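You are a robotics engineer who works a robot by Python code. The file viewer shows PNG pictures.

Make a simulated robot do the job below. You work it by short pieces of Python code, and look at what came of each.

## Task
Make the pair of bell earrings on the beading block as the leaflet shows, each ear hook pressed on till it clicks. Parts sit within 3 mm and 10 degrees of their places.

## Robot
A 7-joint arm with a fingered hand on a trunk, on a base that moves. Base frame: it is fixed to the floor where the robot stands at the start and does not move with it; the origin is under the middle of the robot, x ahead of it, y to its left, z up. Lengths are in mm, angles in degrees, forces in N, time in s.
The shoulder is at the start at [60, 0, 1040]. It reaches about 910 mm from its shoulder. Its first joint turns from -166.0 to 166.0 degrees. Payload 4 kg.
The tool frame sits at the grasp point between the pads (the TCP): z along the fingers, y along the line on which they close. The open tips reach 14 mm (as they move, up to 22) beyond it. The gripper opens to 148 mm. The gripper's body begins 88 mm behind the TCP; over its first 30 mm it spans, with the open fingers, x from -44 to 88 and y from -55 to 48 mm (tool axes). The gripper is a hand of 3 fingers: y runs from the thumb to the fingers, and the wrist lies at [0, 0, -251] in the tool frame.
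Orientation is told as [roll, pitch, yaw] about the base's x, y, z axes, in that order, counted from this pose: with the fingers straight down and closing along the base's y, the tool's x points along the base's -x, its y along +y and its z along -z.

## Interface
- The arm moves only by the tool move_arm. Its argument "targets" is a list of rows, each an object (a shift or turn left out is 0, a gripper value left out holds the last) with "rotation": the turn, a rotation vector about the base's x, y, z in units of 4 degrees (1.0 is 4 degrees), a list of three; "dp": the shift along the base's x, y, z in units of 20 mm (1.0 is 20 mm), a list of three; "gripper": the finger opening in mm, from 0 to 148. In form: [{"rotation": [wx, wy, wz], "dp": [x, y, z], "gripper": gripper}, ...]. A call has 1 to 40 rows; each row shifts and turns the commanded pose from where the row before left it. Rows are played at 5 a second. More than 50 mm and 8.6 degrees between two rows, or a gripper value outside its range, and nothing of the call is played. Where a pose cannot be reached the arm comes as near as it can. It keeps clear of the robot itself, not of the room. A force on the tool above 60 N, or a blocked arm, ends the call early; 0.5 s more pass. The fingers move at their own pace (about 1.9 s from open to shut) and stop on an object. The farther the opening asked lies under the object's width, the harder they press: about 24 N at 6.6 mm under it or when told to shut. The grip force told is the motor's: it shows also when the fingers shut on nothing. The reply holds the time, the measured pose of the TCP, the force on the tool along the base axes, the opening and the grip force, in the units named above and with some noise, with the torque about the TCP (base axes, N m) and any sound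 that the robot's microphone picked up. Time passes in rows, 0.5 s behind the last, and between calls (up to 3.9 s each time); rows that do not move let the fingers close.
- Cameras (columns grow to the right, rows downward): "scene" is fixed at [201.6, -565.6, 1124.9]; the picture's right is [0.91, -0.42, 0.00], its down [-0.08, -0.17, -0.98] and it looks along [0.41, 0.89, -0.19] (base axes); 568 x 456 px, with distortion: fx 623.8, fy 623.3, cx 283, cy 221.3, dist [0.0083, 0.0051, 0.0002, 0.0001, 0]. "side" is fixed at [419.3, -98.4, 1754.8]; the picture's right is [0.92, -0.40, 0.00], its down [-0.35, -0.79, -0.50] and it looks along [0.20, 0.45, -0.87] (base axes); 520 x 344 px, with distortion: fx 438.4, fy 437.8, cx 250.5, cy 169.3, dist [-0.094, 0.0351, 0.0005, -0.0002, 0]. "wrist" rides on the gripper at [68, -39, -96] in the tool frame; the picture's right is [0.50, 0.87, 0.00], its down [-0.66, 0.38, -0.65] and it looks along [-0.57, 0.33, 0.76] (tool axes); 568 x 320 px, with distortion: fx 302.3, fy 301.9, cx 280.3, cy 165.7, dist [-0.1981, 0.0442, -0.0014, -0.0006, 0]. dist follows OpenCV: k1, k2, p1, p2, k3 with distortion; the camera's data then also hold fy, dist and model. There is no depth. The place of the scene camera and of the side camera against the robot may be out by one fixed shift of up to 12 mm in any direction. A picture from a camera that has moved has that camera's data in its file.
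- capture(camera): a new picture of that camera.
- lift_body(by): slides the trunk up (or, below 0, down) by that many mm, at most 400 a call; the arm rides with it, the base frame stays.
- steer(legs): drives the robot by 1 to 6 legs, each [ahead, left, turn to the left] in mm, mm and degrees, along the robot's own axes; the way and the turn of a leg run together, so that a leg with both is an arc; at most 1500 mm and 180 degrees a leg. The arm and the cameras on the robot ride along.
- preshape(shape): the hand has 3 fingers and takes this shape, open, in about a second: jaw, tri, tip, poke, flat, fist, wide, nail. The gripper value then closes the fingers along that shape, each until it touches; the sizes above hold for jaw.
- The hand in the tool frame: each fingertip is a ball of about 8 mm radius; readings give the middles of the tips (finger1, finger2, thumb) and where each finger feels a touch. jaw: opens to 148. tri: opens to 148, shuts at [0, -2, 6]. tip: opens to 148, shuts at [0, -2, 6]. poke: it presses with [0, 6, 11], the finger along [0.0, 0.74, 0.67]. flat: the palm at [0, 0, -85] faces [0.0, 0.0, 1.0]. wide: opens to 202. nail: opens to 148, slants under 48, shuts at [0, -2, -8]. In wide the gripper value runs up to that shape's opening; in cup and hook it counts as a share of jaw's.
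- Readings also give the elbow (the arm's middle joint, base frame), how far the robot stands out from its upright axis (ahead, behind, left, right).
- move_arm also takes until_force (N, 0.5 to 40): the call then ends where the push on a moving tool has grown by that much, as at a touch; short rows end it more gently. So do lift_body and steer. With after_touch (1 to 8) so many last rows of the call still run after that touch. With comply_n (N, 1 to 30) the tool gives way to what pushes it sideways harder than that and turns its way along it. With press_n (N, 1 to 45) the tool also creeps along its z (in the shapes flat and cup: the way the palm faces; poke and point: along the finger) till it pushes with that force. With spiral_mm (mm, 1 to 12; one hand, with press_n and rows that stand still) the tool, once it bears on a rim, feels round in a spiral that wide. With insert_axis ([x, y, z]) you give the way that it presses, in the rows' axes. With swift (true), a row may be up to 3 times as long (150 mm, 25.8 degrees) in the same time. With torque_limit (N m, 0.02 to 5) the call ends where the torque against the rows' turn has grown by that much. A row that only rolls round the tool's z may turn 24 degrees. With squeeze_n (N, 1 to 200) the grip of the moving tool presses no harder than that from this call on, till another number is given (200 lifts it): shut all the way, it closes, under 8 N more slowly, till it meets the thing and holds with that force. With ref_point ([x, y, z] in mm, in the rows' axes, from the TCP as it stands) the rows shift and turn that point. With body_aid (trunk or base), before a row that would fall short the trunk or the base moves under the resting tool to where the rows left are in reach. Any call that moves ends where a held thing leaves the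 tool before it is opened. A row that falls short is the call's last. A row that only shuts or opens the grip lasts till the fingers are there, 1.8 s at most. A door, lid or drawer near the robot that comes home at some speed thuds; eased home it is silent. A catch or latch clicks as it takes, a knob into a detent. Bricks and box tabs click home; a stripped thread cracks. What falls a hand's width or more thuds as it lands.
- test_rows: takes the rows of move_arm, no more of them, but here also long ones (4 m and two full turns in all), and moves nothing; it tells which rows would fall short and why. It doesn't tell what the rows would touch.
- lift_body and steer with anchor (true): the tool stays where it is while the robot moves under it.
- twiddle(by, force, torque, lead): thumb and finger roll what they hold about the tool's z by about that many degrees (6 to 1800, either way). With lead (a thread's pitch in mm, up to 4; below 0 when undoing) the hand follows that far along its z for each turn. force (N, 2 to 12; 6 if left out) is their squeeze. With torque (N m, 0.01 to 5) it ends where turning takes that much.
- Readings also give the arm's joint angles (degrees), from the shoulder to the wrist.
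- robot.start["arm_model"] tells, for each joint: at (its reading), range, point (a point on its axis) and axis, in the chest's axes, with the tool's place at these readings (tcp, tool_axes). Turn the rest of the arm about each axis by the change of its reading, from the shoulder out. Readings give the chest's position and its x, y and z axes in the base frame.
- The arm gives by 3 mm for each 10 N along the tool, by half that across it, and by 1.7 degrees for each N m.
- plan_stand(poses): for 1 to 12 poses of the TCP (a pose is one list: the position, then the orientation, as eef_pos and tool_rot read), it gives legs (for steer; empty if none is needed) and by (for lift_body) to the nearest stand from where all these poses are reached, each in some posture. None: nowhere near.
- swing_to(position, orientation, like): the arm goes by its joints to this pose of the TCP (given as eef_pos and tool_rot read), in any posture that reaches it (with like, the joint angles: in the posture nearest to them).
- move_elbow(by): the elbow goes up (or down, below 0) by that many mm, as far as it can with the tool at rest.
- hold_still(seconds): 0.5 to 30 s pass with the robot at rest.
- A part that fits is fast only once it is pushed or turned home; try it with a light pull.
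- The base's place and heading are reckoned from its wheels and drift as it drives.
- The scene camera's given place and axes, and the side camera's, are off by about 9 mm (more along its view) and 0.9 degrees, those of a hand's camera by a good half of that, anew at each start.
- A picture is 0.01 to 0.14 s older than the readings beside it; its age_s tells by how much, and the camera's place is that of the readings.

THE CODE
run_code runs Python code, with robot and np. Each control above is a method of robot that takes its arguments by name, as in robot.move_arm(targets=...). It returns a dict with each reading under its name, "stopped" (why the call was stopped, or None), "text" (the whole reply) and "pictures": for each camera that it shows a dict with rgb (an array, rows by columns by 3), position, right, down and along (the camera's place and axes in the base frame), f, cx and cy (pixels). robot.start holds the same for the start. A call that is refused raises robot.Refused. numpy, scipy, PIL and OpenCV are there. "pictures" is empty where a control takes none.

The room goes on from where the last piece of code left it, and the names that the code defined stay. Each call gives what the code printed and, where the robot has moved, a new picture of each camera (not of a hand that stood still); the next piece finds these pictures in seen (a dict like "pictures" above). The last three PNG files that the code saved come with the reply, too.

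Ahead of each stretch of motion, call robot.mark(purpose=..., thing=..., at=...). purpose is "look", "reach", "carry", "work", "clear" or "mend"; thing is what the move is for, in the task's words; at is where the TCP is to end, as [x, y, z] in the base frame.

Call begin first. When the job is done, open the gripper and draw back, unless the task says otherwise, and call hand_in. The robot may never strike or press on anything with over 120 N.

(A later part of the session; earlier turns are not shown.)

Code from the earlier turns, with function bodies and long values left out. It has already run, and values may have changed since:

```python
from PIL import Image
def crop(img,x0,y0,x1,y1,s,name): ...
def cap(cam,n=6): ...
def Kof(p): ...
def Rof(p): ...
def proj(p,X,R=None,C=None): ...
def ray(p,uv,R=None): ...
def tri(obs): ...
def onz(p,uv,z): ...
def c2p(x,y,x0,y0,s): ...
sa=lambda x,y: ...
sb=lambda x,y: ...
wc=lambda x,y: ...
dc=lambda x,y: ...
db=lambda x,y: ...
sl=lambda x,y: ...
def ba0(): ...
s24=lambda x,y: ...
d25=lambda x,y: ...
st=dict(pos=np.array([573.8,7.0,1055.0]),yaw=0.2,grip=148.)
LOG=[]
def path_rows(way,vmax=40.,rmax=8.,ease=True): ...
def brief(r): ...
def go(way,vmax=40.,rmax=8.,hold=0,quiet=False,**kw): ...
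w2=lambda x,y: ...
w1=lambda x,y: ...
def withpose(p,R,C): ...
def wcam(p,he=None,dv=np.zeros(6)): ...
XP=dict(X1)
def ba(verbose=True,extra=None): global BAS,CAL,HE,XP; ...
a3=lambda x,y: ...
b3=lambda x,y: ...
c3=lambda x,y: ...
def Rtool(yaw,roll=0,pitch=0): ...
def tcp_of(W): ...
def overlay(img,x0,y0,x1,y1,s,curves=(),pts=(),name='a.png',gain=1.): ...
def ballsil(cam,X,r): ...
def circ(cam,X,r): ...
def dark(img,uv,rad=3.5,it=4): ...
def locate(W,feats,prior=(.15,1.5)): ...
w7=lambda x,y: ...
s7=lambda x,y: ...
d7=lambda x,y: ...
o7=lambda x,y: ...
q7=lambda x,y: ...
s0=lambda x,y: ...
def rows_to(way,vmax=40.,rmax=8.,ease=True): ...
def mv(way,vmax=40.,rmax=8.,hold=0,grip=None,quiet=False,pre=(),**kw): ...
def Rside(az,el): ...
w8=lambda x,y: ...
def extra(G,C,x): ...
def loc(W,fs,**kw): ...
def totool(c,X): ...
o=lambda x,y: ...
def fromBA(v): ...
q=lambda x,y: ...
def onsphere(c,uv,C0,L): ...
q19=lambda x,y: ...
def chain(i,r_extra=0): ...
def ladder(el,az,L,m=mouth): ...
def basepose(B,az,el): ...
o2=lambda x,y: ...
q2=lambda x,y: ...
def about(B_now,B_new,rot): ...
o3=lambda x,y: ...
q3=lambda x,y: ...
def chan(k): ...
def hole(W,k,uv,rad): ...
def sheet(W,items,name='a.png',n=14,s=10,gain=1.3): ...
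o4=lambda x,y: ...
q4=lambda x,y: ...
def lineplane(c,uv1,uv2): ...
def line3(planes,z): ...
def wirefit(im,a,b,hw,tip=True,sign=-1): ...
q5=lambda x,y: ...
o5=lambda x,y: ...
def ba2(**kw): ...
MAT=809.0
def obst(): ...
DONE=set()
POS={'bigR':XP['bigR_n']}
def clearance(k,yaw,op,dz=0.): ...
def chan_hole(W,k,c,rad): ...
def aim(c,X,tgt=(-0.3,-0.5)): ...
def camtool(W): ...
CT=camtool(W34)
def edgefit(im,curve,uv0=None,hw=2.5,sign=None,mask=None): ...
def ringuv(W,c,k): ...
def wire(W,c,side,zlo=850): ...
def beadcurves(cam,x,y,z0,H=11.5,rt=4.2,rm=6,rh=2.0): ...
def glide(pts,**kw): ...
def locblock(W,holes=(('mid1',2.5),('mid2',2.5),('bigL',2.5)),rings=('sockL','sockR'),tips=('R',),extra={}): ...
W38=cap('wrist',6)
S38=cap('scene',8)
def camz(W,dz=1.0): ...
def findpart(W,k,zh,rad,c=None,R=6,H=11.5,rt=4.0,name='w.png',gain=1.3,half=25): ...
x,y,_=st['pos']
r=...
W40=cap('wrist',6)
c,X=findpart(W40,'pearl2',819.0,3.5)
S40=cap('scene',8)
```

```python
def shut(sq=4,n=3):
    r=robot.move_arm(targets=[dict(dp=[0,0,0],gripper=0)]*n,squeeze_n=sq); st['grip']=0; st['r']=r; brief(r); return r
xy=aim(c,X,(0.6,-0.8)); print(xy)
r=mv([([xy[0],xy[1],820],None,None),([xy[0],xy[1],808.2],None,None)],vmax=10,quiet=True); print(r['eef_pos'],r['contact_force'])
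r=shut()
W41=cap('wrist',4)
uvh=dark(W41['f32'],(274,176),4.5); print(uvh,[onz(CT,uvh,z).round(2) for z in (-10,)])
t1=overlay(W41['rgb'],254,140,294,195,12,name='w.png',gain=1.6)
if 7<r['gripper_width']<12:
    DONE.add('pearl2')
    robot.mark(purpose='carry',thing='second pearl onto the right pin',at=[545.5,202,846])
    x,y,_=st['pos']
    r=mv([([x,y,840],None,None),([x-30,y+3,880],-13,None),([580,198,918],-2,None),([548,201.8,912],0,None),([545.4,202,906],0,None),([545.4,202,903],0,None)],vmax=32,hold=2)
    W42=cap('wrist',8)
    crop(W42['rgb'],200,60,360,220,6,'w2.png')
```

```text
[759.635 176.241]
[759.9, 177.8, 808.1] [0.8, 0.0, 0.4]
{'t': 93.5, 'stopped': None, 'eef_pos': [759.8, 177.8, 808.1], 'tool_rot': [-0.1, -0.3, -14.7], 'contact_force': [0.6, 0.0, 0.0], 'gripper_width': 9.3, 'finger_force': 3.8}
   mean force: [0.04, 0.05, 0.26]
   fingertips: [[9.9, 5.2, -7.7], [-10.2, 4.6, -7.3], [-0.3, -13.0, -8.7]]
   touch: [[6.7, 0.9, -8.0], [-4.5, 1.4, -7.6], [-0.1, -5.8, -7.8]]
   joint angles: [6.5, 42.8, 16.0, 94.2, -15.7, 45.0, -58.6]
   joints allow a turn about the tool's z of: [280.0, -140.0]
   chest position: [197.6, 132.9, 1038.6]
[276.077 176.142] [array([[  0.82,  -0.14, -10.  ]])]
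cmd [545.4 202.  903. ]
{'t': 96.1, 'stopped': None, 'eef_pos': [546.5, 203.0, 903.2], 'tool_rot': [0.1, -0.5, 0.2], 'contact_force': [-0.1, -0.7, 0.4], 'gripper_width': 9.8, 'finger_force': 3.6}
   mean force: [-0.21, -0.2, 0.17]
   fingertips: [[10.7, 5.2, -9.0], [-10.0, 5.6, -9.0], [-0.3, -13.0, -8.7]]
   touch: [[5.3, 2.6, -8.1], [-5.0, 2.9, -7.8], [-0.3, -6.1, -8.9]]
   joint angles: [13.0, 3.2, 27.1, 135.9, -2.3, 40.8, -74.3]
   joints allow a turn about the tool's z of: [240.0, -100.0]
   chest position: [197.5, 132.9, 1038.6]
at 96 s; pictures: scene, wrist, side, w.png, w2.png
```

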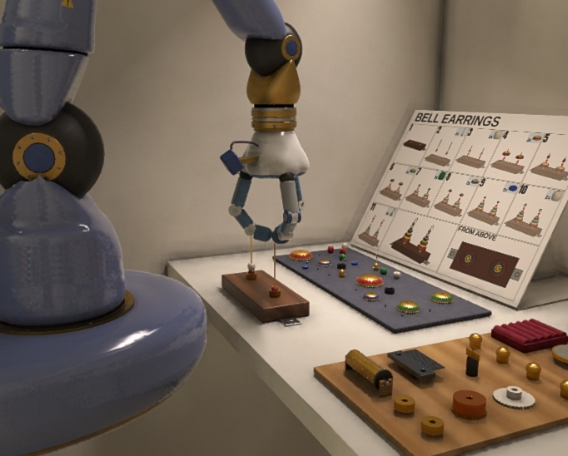

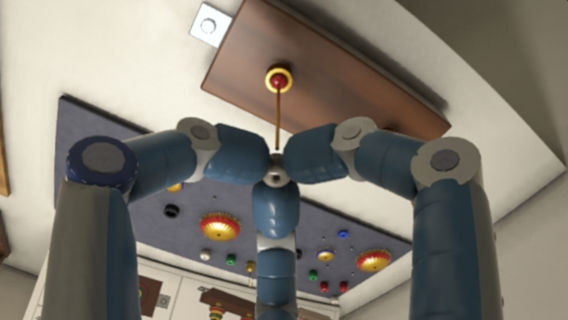

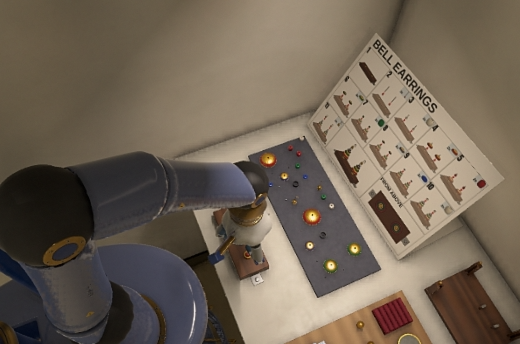

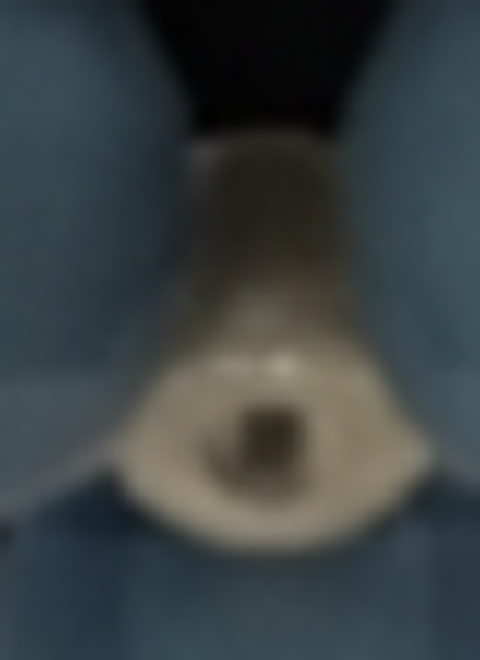

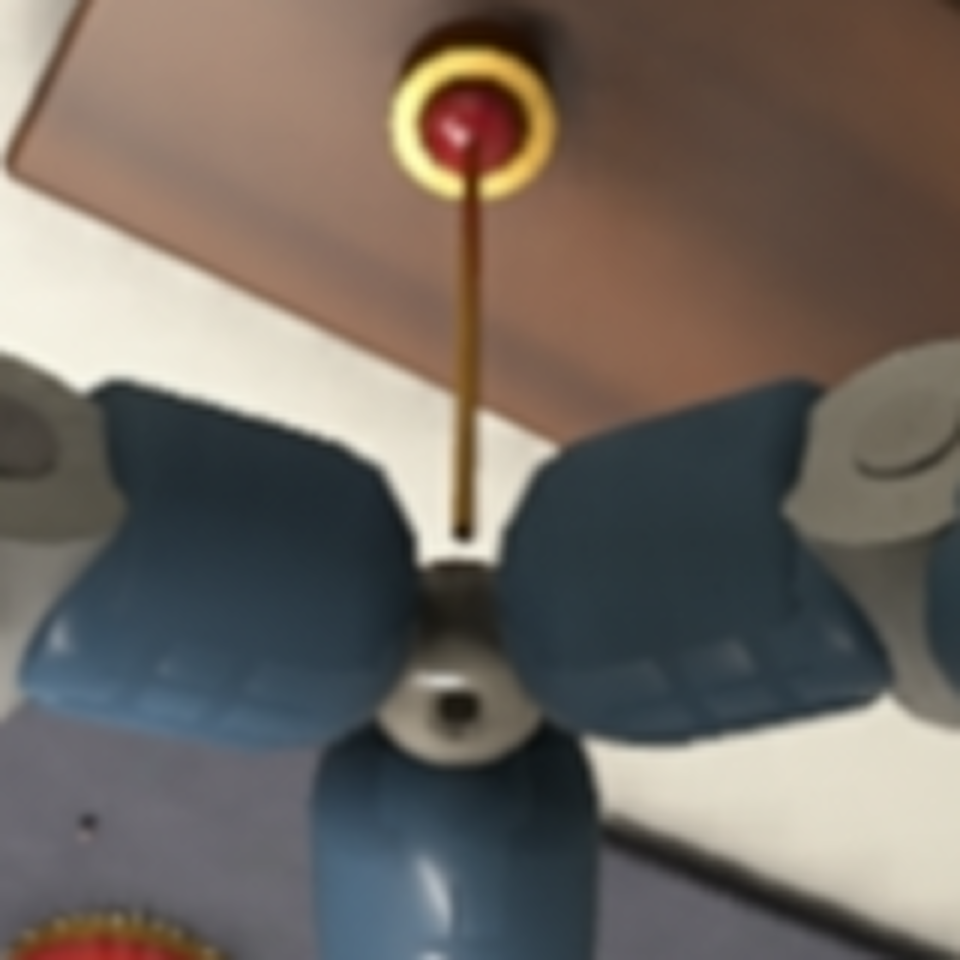

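```python
def tipuv(W,c,side):
    t=XP['tip'+side]; a_,b_=wirefit(W['f32'][:,:,2],proj(c,t-[0,0,17])[0],proj(c,t)[0],3.0)
    d=(b_-a_)/np.linalg.norm(b_-a_); return a_,b_-0.5*d
def report(W,c,side,uv0,zh,rad=4.5,show=True):
    a,b=tipuv(W,c,side); T=totool(c,XP['tip'+side]); T2=onz(CT,b,T[2])[0]
    uvh=dark(W['f32'],uv0,rad); Hh=onz(CT,uvh,zh)[0]
    print('tcp-cmd',(c['tcp']-st['pos']).round(2),'res',{k:v.tolist() for k,v in c['res'].items()})
    print('tip model',T.round(2),'tip seen',T2.round(2),b.round(2),'| hole',uvh.round(2),Hh.round(2))
    d=c['Rt']@np.r_[((T+T2)/2-Hh)[:2],0]; print('shift',d.round(2))
    if show: overlay(W['rgb'],254,135,298,200,14,name='w.png',gain=1.3,curves=[(proj(CT,np.array([Hh,Hh+[0,0,18]])),(0,255,0))],pts=[(b,(255,0,0)),(uvh,(255,0,0)),(proj(c,XP['tip'+side]),(0,255,255))])
    return d
c=locblock(W42,holes=(('bigR_n',2.5),('bigL',2.2),('small1',2.2),('pearl3_h',2.0)),rings=('sockR',),tips=())
d=report(W42,c,'R',(276,178),-10)
```

```text
tcp-cmd [ 0.25 -0.18  1.75] res {'sockR': [0.05, -0.08], 'bigR_n': [-0.14, 0.16], 'bigL': [-0.18, -0.05], 'small1': [0.01, 0.26], 'pearl3_h': [0.2, -0.11]}
tip model [ 0.72 -0.55  7.  ] tip seen [ 0.72 -0.02  7.  ] [276.73 149.38] | hole [275.85 177.33] [  0.24   0.09 -10.  ]
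shift [-0.49 -0.38 -0.  ]
at 96 s; pictures: w.png
```

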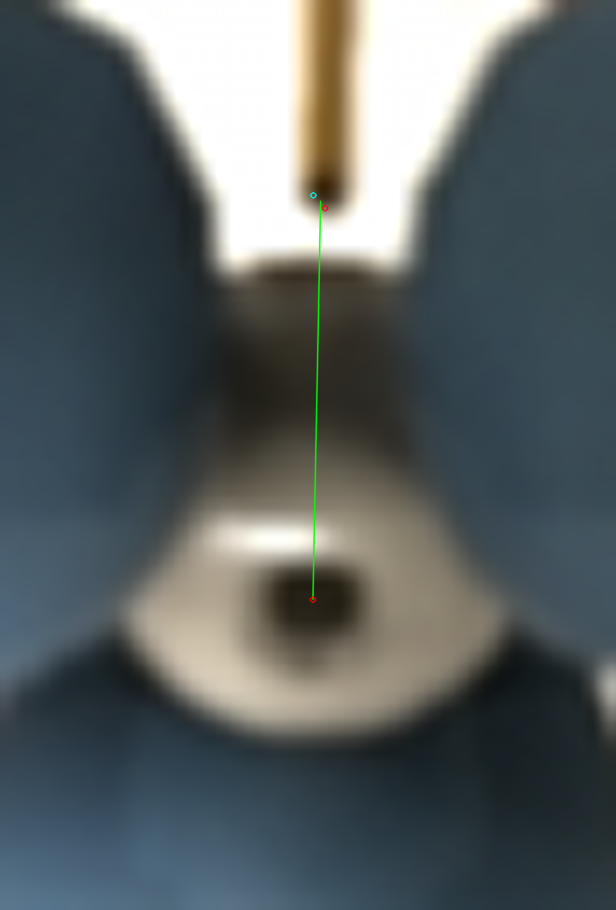

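```python
x,y=st['pos'][:2]+[-0.65,-0.3]
r=glide([(x,y,z) for z in (901.5,899.5,897.5,896,894.5,893,891,888,884,879,874,869,864,859,854,850,846)],until_force=2.5)
W43=cap('wrist',4)
crop(W43['rgb'],200,100,360,300,4,'w.png')
```

```text
cmd [544.75 201.7  846.  ]
{'t': 100.0, 'stopped': None, 'eef_pos': [544.0, 203.4, 846.6], 'tool_rot': [0.1, -0.5, 0.2], 'contact_force': [-0.1, -0.3, -0.7], 'gripper_width': 9.8, 'finger_force': 4.0}
   fingertips: [[10.7, 5.2, -9.0], [-10.0, 5.6, -9.0], [-0.3, -13.0, -8.7]]
   touch: [[5.1, 1.3, -7.7], [-4.3, 3.1, -8.4], [-0.6, -5.8, -8.2]]
   joint angles: [9.7, 12.7, 24.8, 139.1, -10.9, 29.3, -66.0]
   joints allow a turn about the tool's z of: [310.0, -160.0]
   chest position: [197.4, 132.9, 1038.6]
at 100 s; pictures: scene, wrist, side, w.png
```

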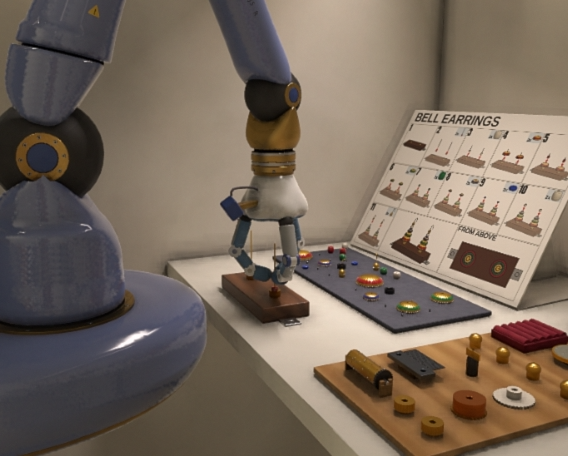

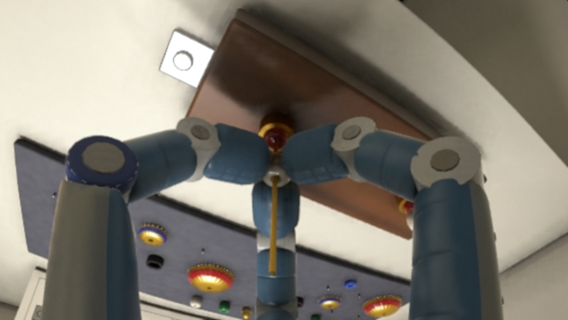

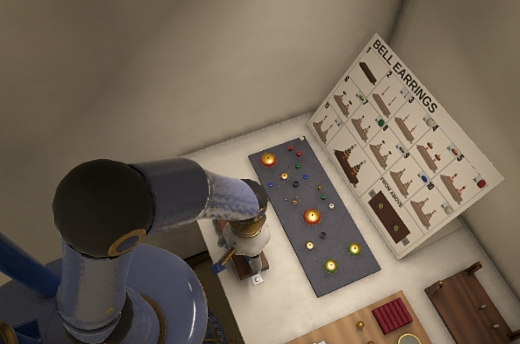

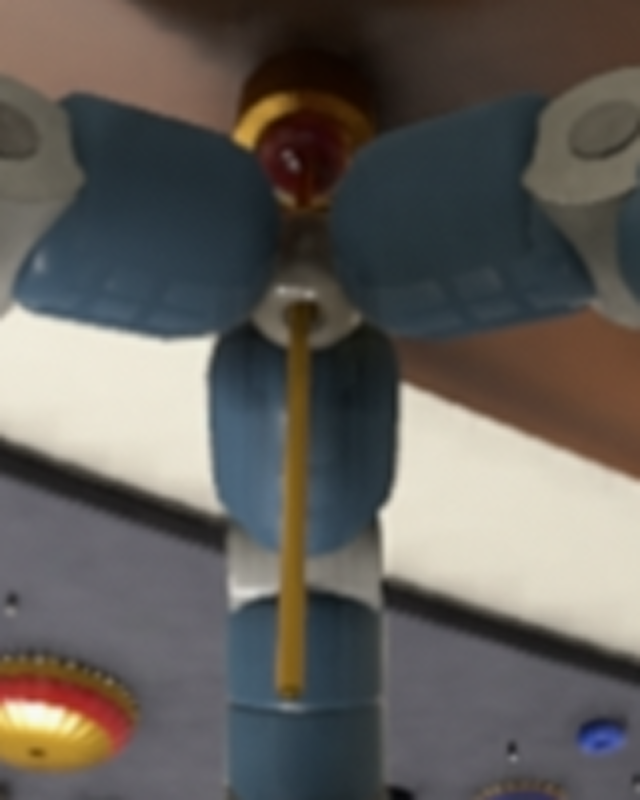

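```python
for p,l in LOG:
    if l.get('shape')=='nail': print(l['t'],l['gripper_width'],l['fingertips'])
c=camz(W40); 
t1=overlay(W40['rgb'],370,30,490,150,7,name=None,gain=1.3)
t2=overlay(S40['rgb'],345,260,395,310,16.8,name=None,gain=1.2)
Image.fromarray(np.hstack([t1,t2[:840]])).save('w.png')
for k,ops in [('bigR',(48,52)),('bigL',(48,52))]:
    for op in ops: print(k,op,[(y,round(clearance(k,y,op)[0],1),clearance(k,y,op)[1]) for y in range(-60,61,10)])
```

```text
31.3 20.5 [[14.8, 9.2, -8.3], [-13.9, 9.4, -8.0], [-0.1, -19.1, -7.8]]
38.1 0.0 [[6.4, 4.2, -8.0], [-6.1, 3.5, -7.6], [0.0, -8.2, -8.6]]
39.4 0.0 [[6.3, 3.0, -9.6], [-6.1, 3.5, -7.6], [0.0, -8.2, -8.6]]
44.5 0.0 [[6.9, 3.2, -8.9], [-6.1, 2.6, -7.3], [-0.5, -7.1, -9.1]]
46.6 0.0 [[6.9, 3.2, -8.9], [-6.1, 2.6, -7.3], [-0.5, -7.1, -9.1]]
50.2 0.0 [[6.9, 3.2, -8.9], [-6.1, 2.6, -7.3], [-0.5, -7.1, -9.1]]
52.1 0.0 [[6.9, 3.2, -8.9], [-6.1, 2.6, -7.3], [-0.5, -7.1, -9.1]]
54.2 0.0 [[6.9, 3.2, -8.9], [-6.1, 2.6, -7.3], [-0.5, -7.1, -9.1]]
57.6 24.7 [[17.6, 9.8, -7.9], [-18.3, 9.8, -8.5], [0.8, -20.6, -9.1]]
61.5 24.7 [[17.6, 9.8, -7.9], [-18.3, 9.8, -8.5], [0.8, -20.6, -9.1]]
63.1 24.7 [[17.6, 9.8, -7.9], [-18.3, 9.8, -8.5], [0.8, -20.6, -9.1]]
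66.3 3.9 [[7.5, 5.3, -8.3], [-8.2, 5.5, -8.2], [0.4, -9.8, -7.7]]
68.8 3.9 [[8.1, 3.6, -8.6], [-7.6, 4.3, -8.1], [0.1, -11.1, -7.2]]
71.6 3.0 [[9.2, 4.1, -8.1], [-7.6, 4.3, -8.1], [-0.3, -10.2, -8.1]]
74.4 21.4 [[16.0, 8.9, -8.8], [-17.3, 8.5, -8.4], [0.3, -18.3, -8.4]]
76.0 21.4 [[16.0, 8.9, -8.8], [-17.3, 8.5, -8.4], [0.3, -18.3, -8.4]]
77.3 21.4 [[16.0, 8.9, -8.8], [-17.3, 8.5, -8.4], [0.3, -18.3, -8.4]]
80.5 9.0 [[9.5, 5.1, -8.8], [-10.4, 6.3, -9.2], [-0.1, -13.4, -9.3]]
90.8 21.0 [[16.8, 8.8, -7.6], [-15.1, 7.9, -8.7], [-0.2, -18.6, -7.9]]
92.2 21.0 [[16.8, 8.8, -7.6], [-15.1, 7.9, -8.7], [-0.2, -18.6, -7.9]]
96.1 9.8 [[10.7, 5.2, -9.0], [-10.0, 5.6, -9.0], [-0.3, -13.0, -8.7]]
bigR 48 [(-60, np.float64(-1.7), 'post4'), (-50, np.float64(-9.3), 'hook1'), (-40, np.float64(-9.5), 'hook1'), (-30, np.float64(-9.5), 'hook1'), (-20, np.float64(-7.8), 'hook1'), (-10, np.float64(-1.3), 'pinR'), (0, np.float64(-5.3), 'green2'), (10, np.float64(-5.4), 'green2'), (20, np.float64(-9.5), 'hook2'), (30, np.float64(-5.6), 'hook2'), (40, np.float64(4.6), 'hook2'), (50, np.float64(1.2), 'post4'), (60, np.float64(-1.7), 'post4')]
bigR 52 [(-60, np.float64(-2.0), 'post4'), (-50, np.float64(-9.1), 'hook1'), (-40, np.float64(-9.5), 'hook1'), (-30, np.float64(-9.5), 'hook1'), (-20, np.float64(-7.6), 'hook1'), (-10, np.float64(-1.9), 'pinR'), (0, np.float64(-5.5), 'green2'), (10, np.float64(-6.4), 'hook2'), (20, np.float64(-9.5), 'hook2'), (30, np.float64(-6.8), 'hook2'), (40, np.float64(4.3), 'hook2'), (50, np.float64(0.9), 'post4'), (60, np.float64(-2.0), 'post4')]
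bigL 48 [(-60, np.float64(4.7), 'post9'), (-50, np.float64(-0.4), 'post9'), (-40, np.float64(-4.1), 'post9'), (-30, np.float64(-3.6), 'post9'), (-20, np.float64(-1.0), 'red1'), (-10, np.float64(-3.6), 'post7'), (0, np.float64(-1.5), 'post7'), (10, np.float64(0.3), 'small1'), (20, np.float64(-0.0), 'small1'), (30, np.float64(3.0), 'small1'), (40, np.float64(1.7), 'post8'), (50, np.float64(4.3), 'post8'), (60, np.float64(4.7), 'post9')]
bigL 52 [(-60, np.float64(4.6), 'post9'), (-50, np.float64(-0.9), 'post9'), (-40, np.float64(-5.1), 'post9'), (-30, np.float64(-4.5), 'post9'), (-20, np.float64(-2.7), 'red1'), (-10, np.float64(-3.8), 'post7'), (0, np.float64(-1.8), 'post7'), (10, np.float64(-0.0), 'small1'), (20, np.float64(-0.4), 'small1'), (30, np.float64(2.6), 'small1'), (40, np.float64(1.3), 'post8'), (50, np.float64(4.0), 'post8'), (60, np.float64(4.6), 'post9')]
at 100 s; pictures: w.png
```

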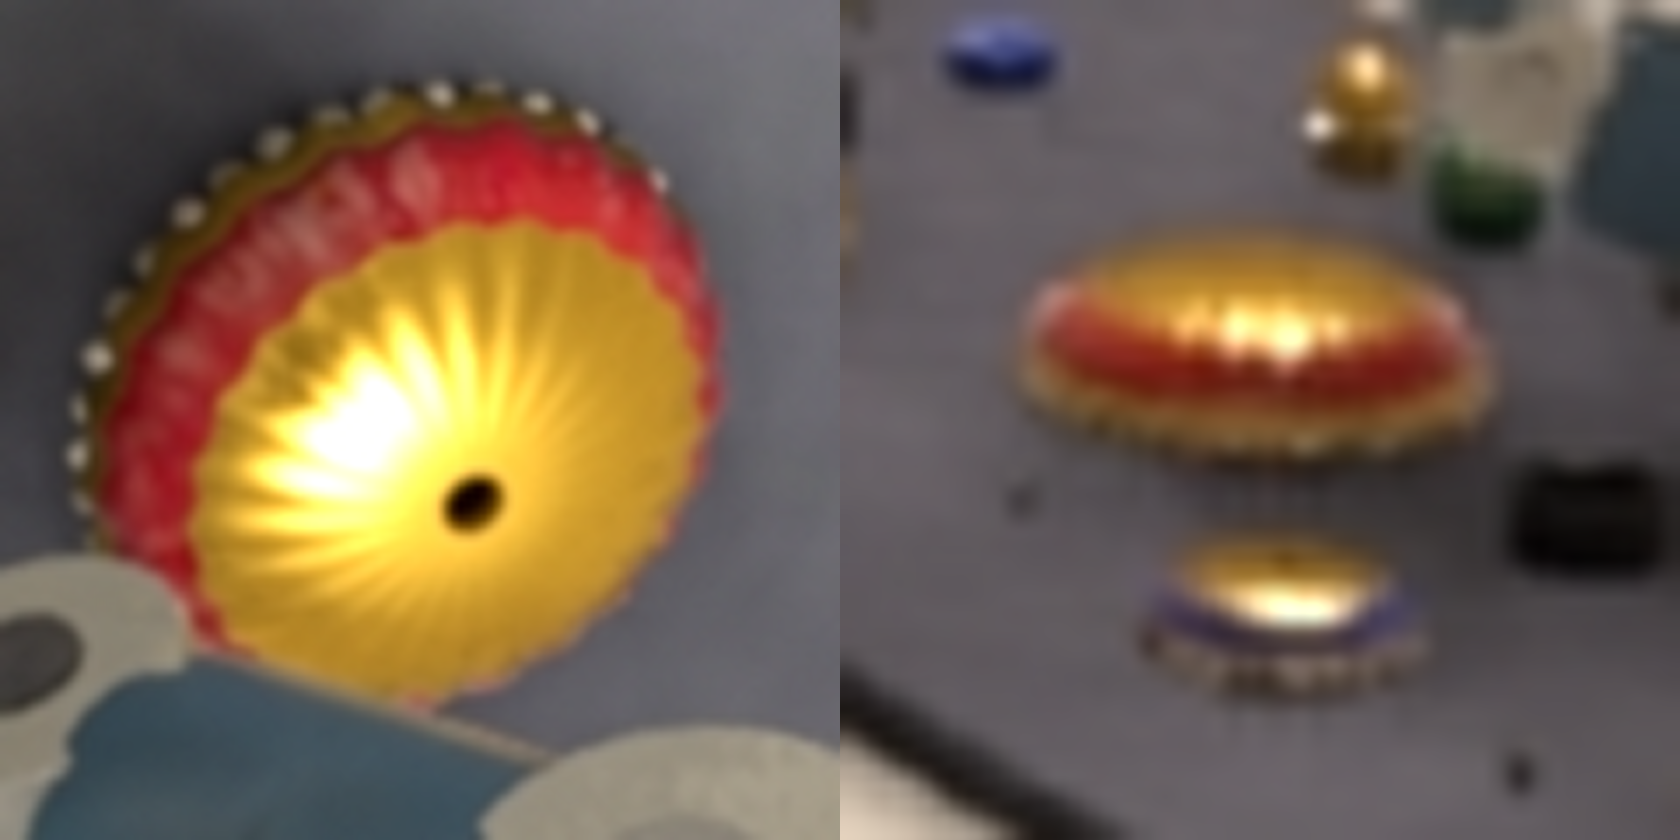

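```python
def letgo(op,thing,ztop=908):
    x,y,_=st['pos']; robot.mark(purpose='clear',thing=thing,at=[x,y,ztop])
    r=robot.move_arm(targets=[dict(dp=[0,0,0],gripper=float(op))]); st['grip']=op; st['r']=r; print('open',r['gripper_width'],r['contact_force'],[l for l in r['text'].split('\n') if 'sound' in l or 'heard' in l]); return r
letgo(24,'second pearl')
x,y,_=st['pos']; P=POS['bigR']
robot.mark(purpose='reach',thing='big red dome',at=[P[0]-.5,P[1]-1,808])
r=mv([([x,y,908],None,30),([x+25,y+5,920],6,40),([680,226,885],36,50),([P[0]-3,P[1]-1.5,865],40,50),([P[0]-.5,P[1]-1,850],40,50),([P[0]-.5,P[1]-1,838],40,50)],vmax=36,hold=1)
W44=cap('wrist',6); S44=cap('scene',8)
c,X=findpart(W44,'bigR',821.5,5,R=20.5,H=12.7,half=66)
crop(S44['rgb'],320,220,420,320,9,'s.png')
```

```text
open 23.6 [0.7, -0.9, 0.2] []
cmd [720.98 233.43 838.  ]
{'t': 103.9, 'stopped': None, 'eef_pos': [720.6, 235.3, 838.8], 'tool_rot': [-0.1, -0.5, 40.3], 'contact_force': [-0.6, -0.6, 0.1], 'gripper_width': 49.5, 'finger_force': 0.1}
   fingertips: [[28.1, 15.5, -6.7], [-28.0, 16.3, -7.0], [0.6, -31.8, -6.7]]
   joint angles: [8.0, 37.3, 26.5, 101.4, -21.8, 46.0, -101.0]
   joints allow a turn about the tool's z of: [340.0, -100.0]
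   chest position: [197.5, 132.9, 1038.6]
bigR found [720.19 234.87 821.5 ] vs [721.48 234.43 821.5 ] tool [ 0.76  1.29 17.49]
at 104 s; pictures: scene, wrist, side, w.png, s.png
```

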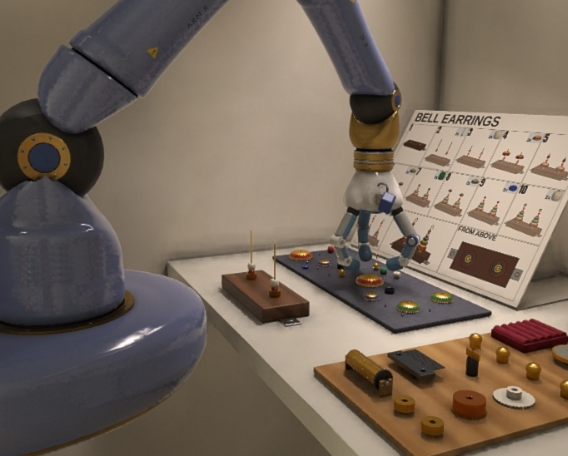

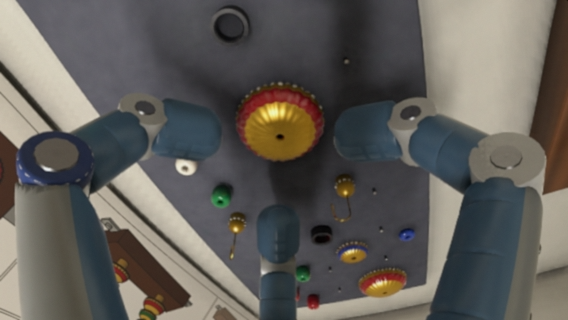

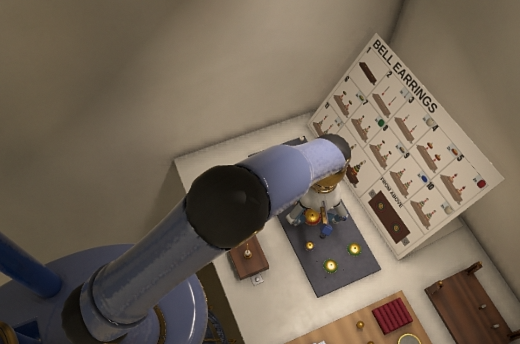

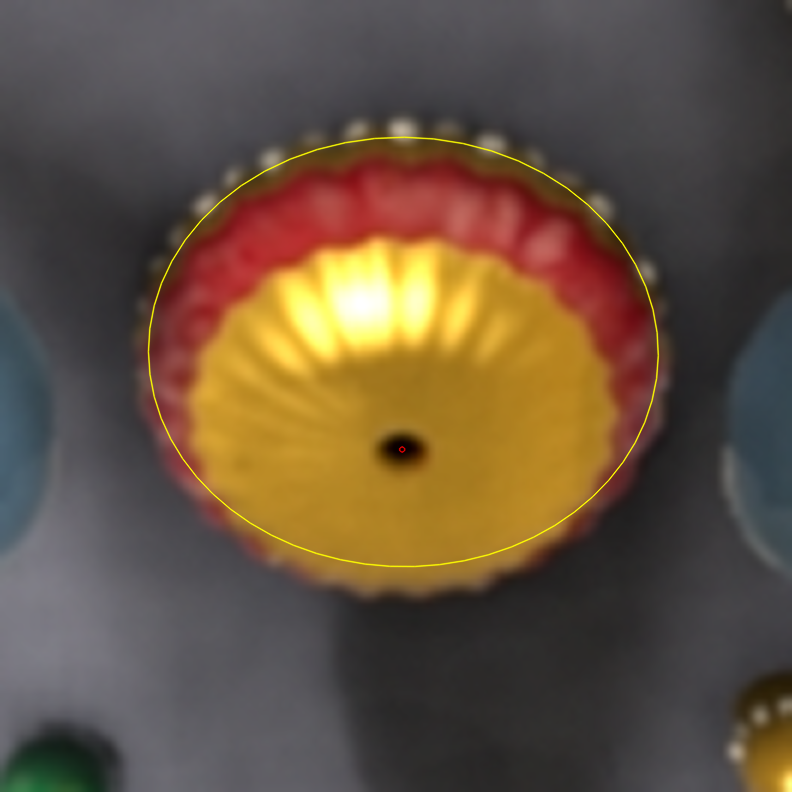

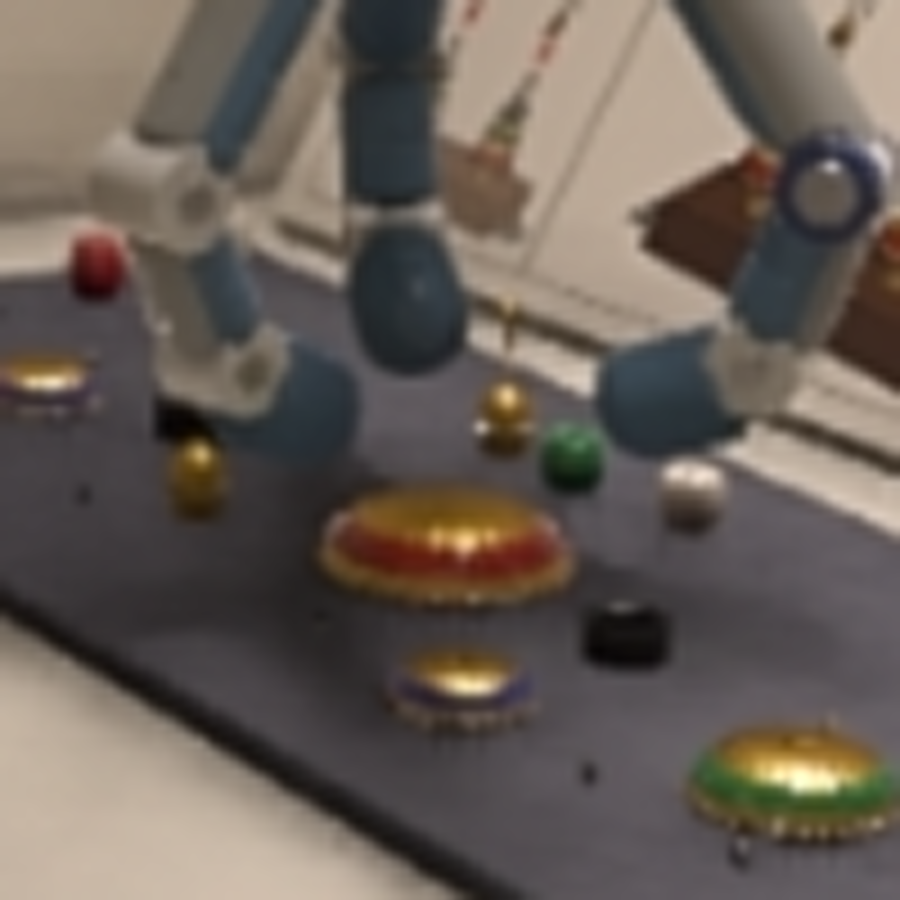

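```python
xy=aim(c,X,(0.4,-0.3)); print(xy)
r=glide([(xy[0],xy[1],z) for z in (833,828,823,818,814,811,809.5,808.4)],until_force=2.5)
if st['pos'][2]<811:
    r=shut()
    W45=cap('wrist',4); S45=cap('scene',8)
    uvh=dark(W45['f32'],proj(CT,[0.4,-0.3,-12.3])[0],6); print(uvh,onz(CT,uvh,-12.3).round(2))
    crop(W45['rgb'],190,90,370,240,5,'w.png'); crop(S45['rgb'],320,220,420,320,9,'s.png')
```

```text
[719.799 234.555]
cmd [719.8  234.56 808.4 ]
{'t': 105.9, 'stopped': None, 'eef_pos': [718.9, 235.7, 809.7], 'tool_rot': [-0.2, -0.6, 40.3], 'contact_force': [-0.6, 0.5, 1.1], 'gripper_width': 49.1, 'finger_force': 0.1}
   fingertips: [[28.1, 15.5, -6.7], [-28.0, 16.3, -7.0], [0.6, -31.8, -6.7]]
   touch: [[25.7, 13.8, 1.5], -, -]
   joint angles: [6.7, 40.2, 25.0, 102.3, -23.6, 42.2, -99.3]
   joints allow a turn about the tool's z of: [340.0, -100.0]
   chest position: [197.4, 132.9, 1038.6]
{'t': 107.0, 'stopped': None, 'eef_pos': [719.0, 235.9, 809.8], 'tool_rot': [-0.2, -0.6, 40.3], 'contact_force': [-0.9, -0.4, 2.5], 'gripper_width': 35.2, 'finger_force': 3.6}
   mean force: [0.16, -0.16, 1.0]
   fingertips: [[21.8, 13.4, -8.8], [-22.4, 13.5, -7.9], [-0.1, -25.3, -7.9]]
   touch: [[17.7, 8.9, -1.9], [-18.9, 8.9, -1.9], [0.4, -21.3, -2.8]]
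   joint angles: [6.7, 40.1, 25.0, 102.3, -23.6, 42.2, -99.3]
   joints allow a turn about the tool's z of: [340.0, -100.0]
   chest position: [197.5, 133.0, 1038.6]
[276.592 179.927] [[  1.09  -0.04 -12.3 ]]
at 107 s; pictures: scene, wrist, side, w.png, s.png
```

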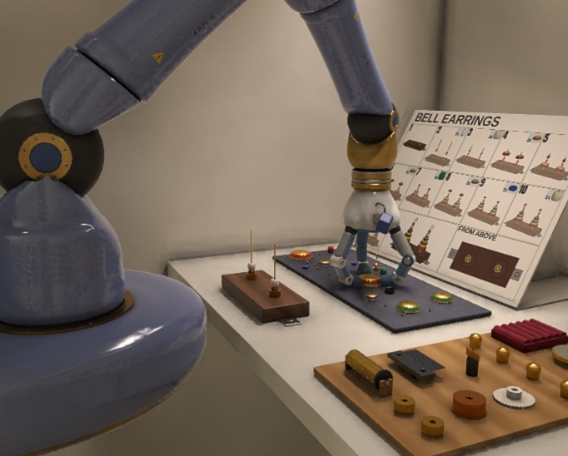

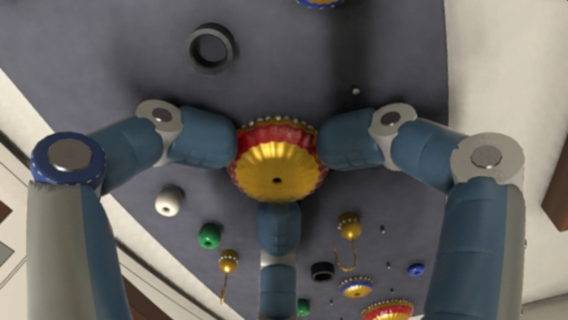

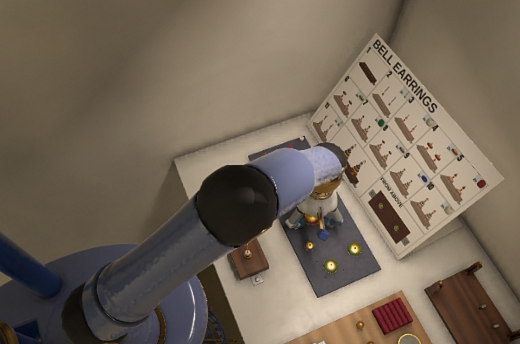

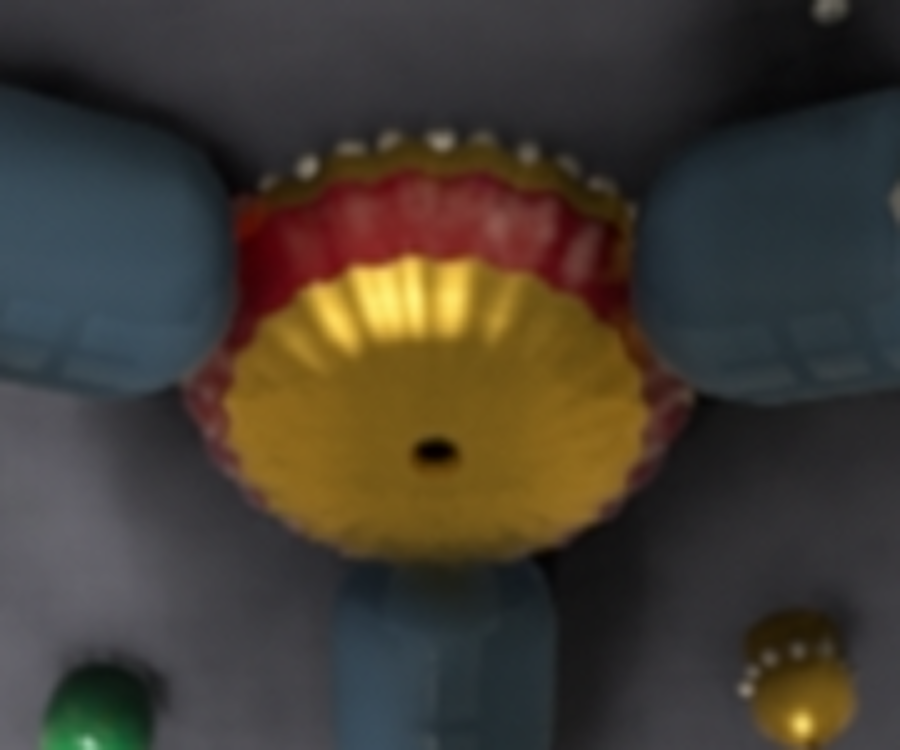

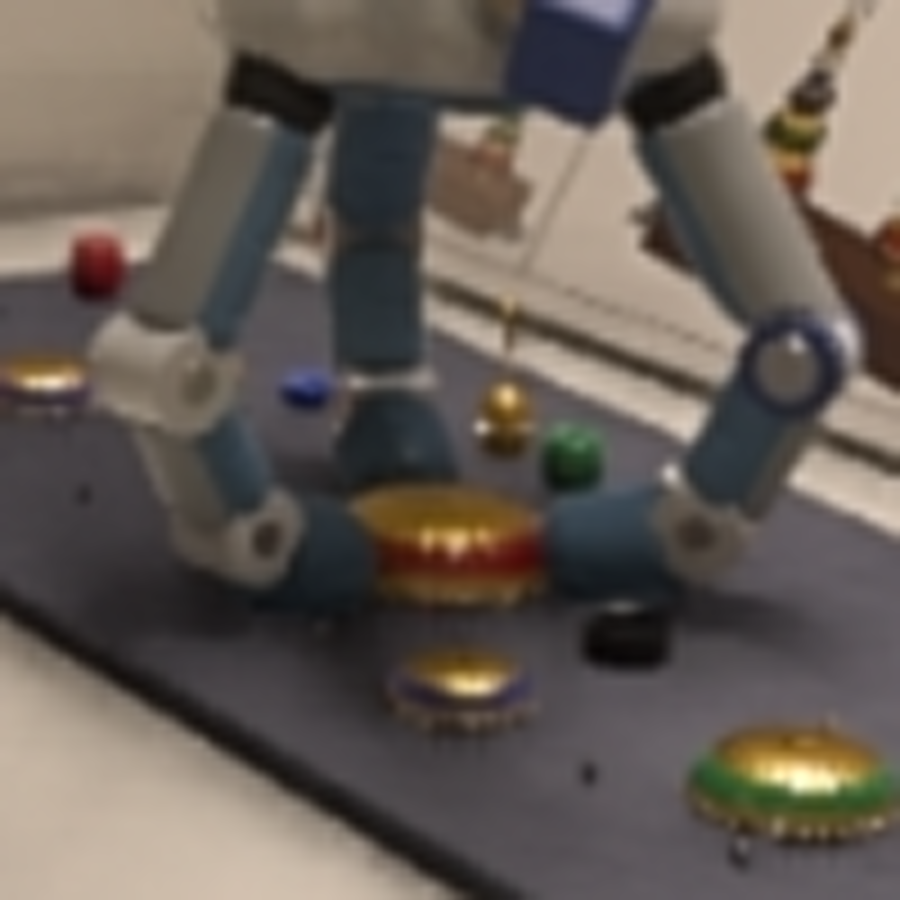

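```python
robot.mark(purpose='carry',thing='big red dome onto the right pin',at=[545,202,846])
x,y,_=st['pos']
r=glide([(x,y,z) for z in (811,815)])
W46=cap('wrist',4); S46=cap('scene',8)
uvh=dark(W46['f32'],uvh,6); print(uvh,onz(CT,uvh,-12.3).round(2))
crop(W46['rgb'],190,90,370,240,5,'w.png'); crop(S46['rgb'],320,220,420,320,9,'s.png')
```

```text
cmd [719.8  234.56 815.  ]
{'t': 107.6, 'stopped': None, 'eef_pos': [719.7, 235.9, 815.7], 'tool_rot': [-0.2, -0.6, 40.3], 'contact_force': [0.4, 0.0, 1.1], 'gripper_width': 35.1, 'finger_force': 3.2}
   fingertips: [[21.8, 13.4, -8.8], [-22.4, 13.5, -7.9], [-0.1, -25.3, -7.9]]
   touch: [[19.1, 9.3, -0.3], [-19.3, 8.4, -1.4], [1.6, -20.6, -1.0]]
   joint angles: [6.9, 39.5, 25.3, 102.3, -23.2, 42.9, -99.6]
   joints allow a turn about the tool's z of: [340.0, -100.0]
   chest position: [197.5, 132.9, 1038.6]
[276.146 179.541] [[  1.18  -0.28 -12.3 ]]
at 108 s; pictures: scene, wrist, side, w.png, s.png
```

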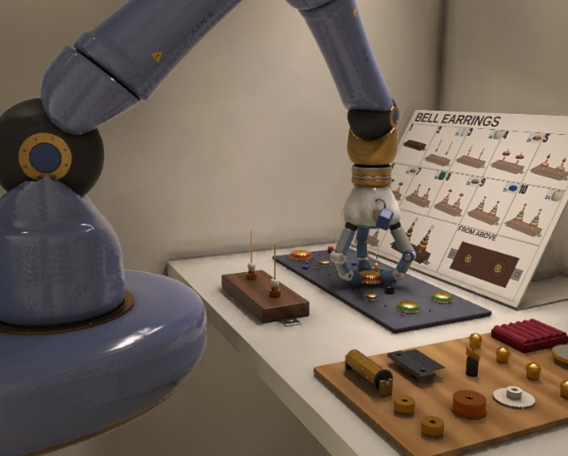

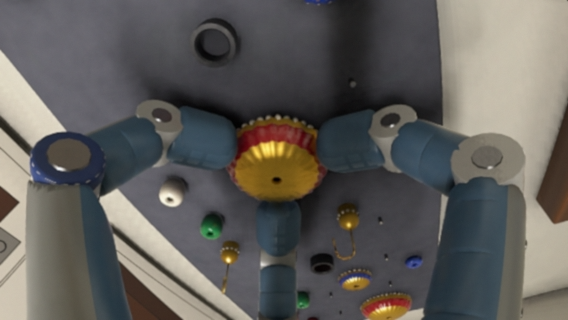

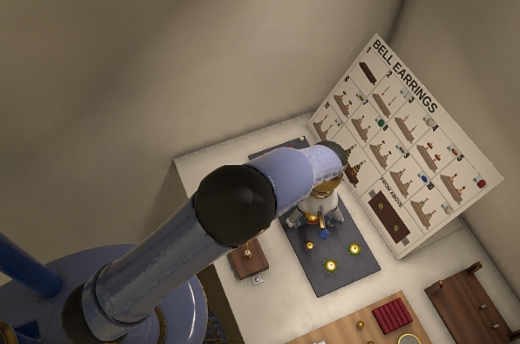

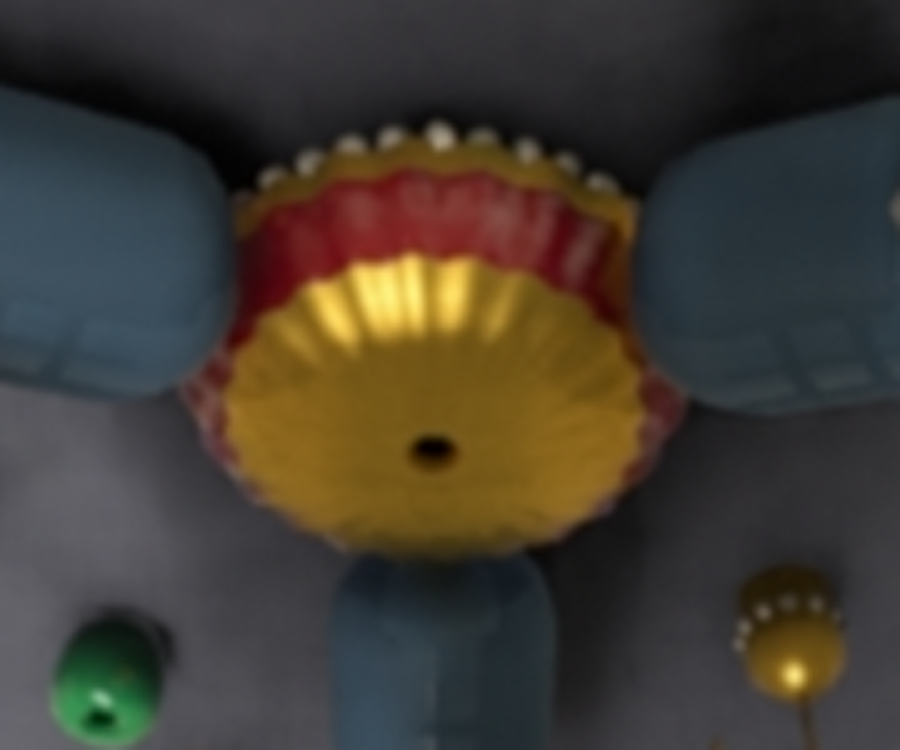

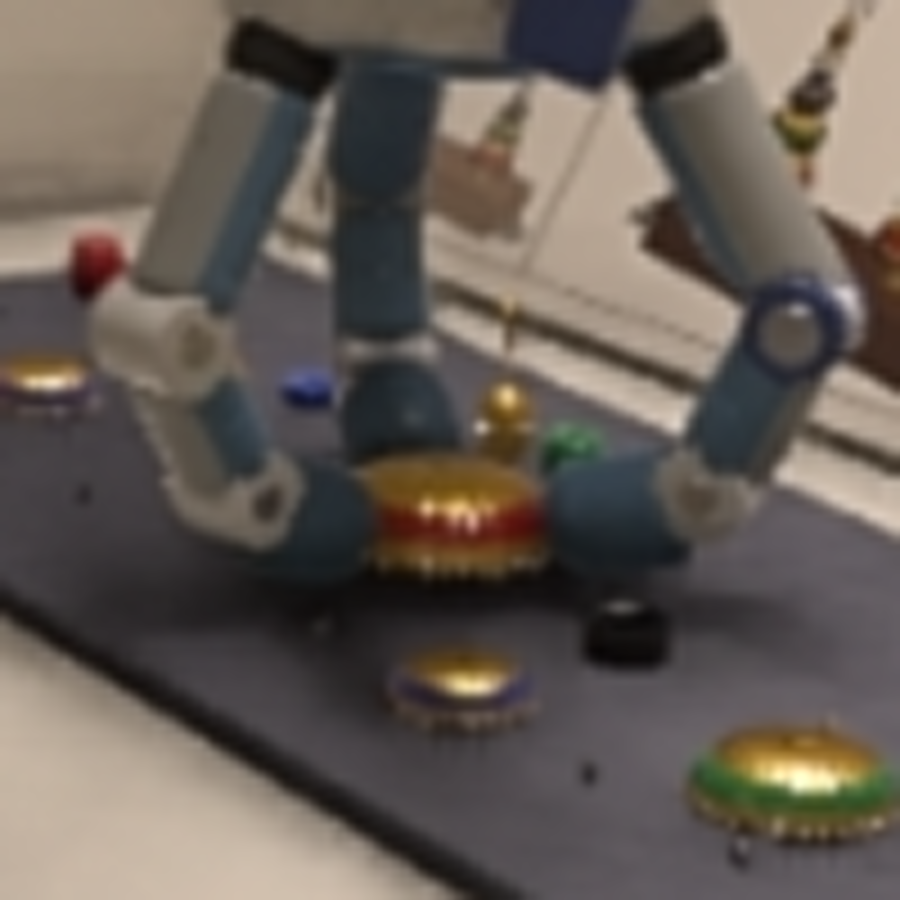

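```python
DONE.add('bigR')
x,y,_=st['pos']
r=mv([([x,y,858],None,None),([x-25,y-8,890],32,None),([580,205,918],4,None),([548,201.8,912],0,None),([545.7,201.7,906],0,None),([545.7,201.7,901],0,None)],vmax=28,hold=2)
W47=cap('wrist',8); S47=cap('scene',10)
uvh=dark(W47['f32'],uvh,6); print(uvh,onz(CT,uvh,-12.3).round(2))
crop(W47['rgb'],190,50,370,240,5,'w.png'); crop(S47['rgb'],235,210,315,310,9,'s.png')
```

```text
cmd [545.7 201.7 901. ]
{'t': 110.4, 'stopped': None, 'eef_pos': [546.2, 203.7, 901.0], 'tool_rot': [0.0, -0.6, 0.2], 'contact_force': [0.4, -0.2, 0.3], 'gripper_width': 34.4, 'finger_force': 3.9}
   mean force: [-0.3, -0.41, -0.15]
   fingertips: [[21.7, 11.9, -9.0], [-20.9, 12.5, -9.3], [-0.1, -25.3, -7.9]]
   touch: [[18.9, 7.9, -0.4], [-18.9, 6.2, -1.0], [1.2, -20.4, 0.0]]
   joint angles: [12.1, 3.5, 26.5, 136.1, -2.7, 40.2, -73.6]
   joints allow a turn about the tool's z of: [240.0, -100.0]
   chest position: [197.4, 132.9, 1038.6]
[274.629 177.432] [[  1.83  -1.31 -12.3 ]]
at 110 s; pictures: scene, wrist, side, w.png, s.png
```

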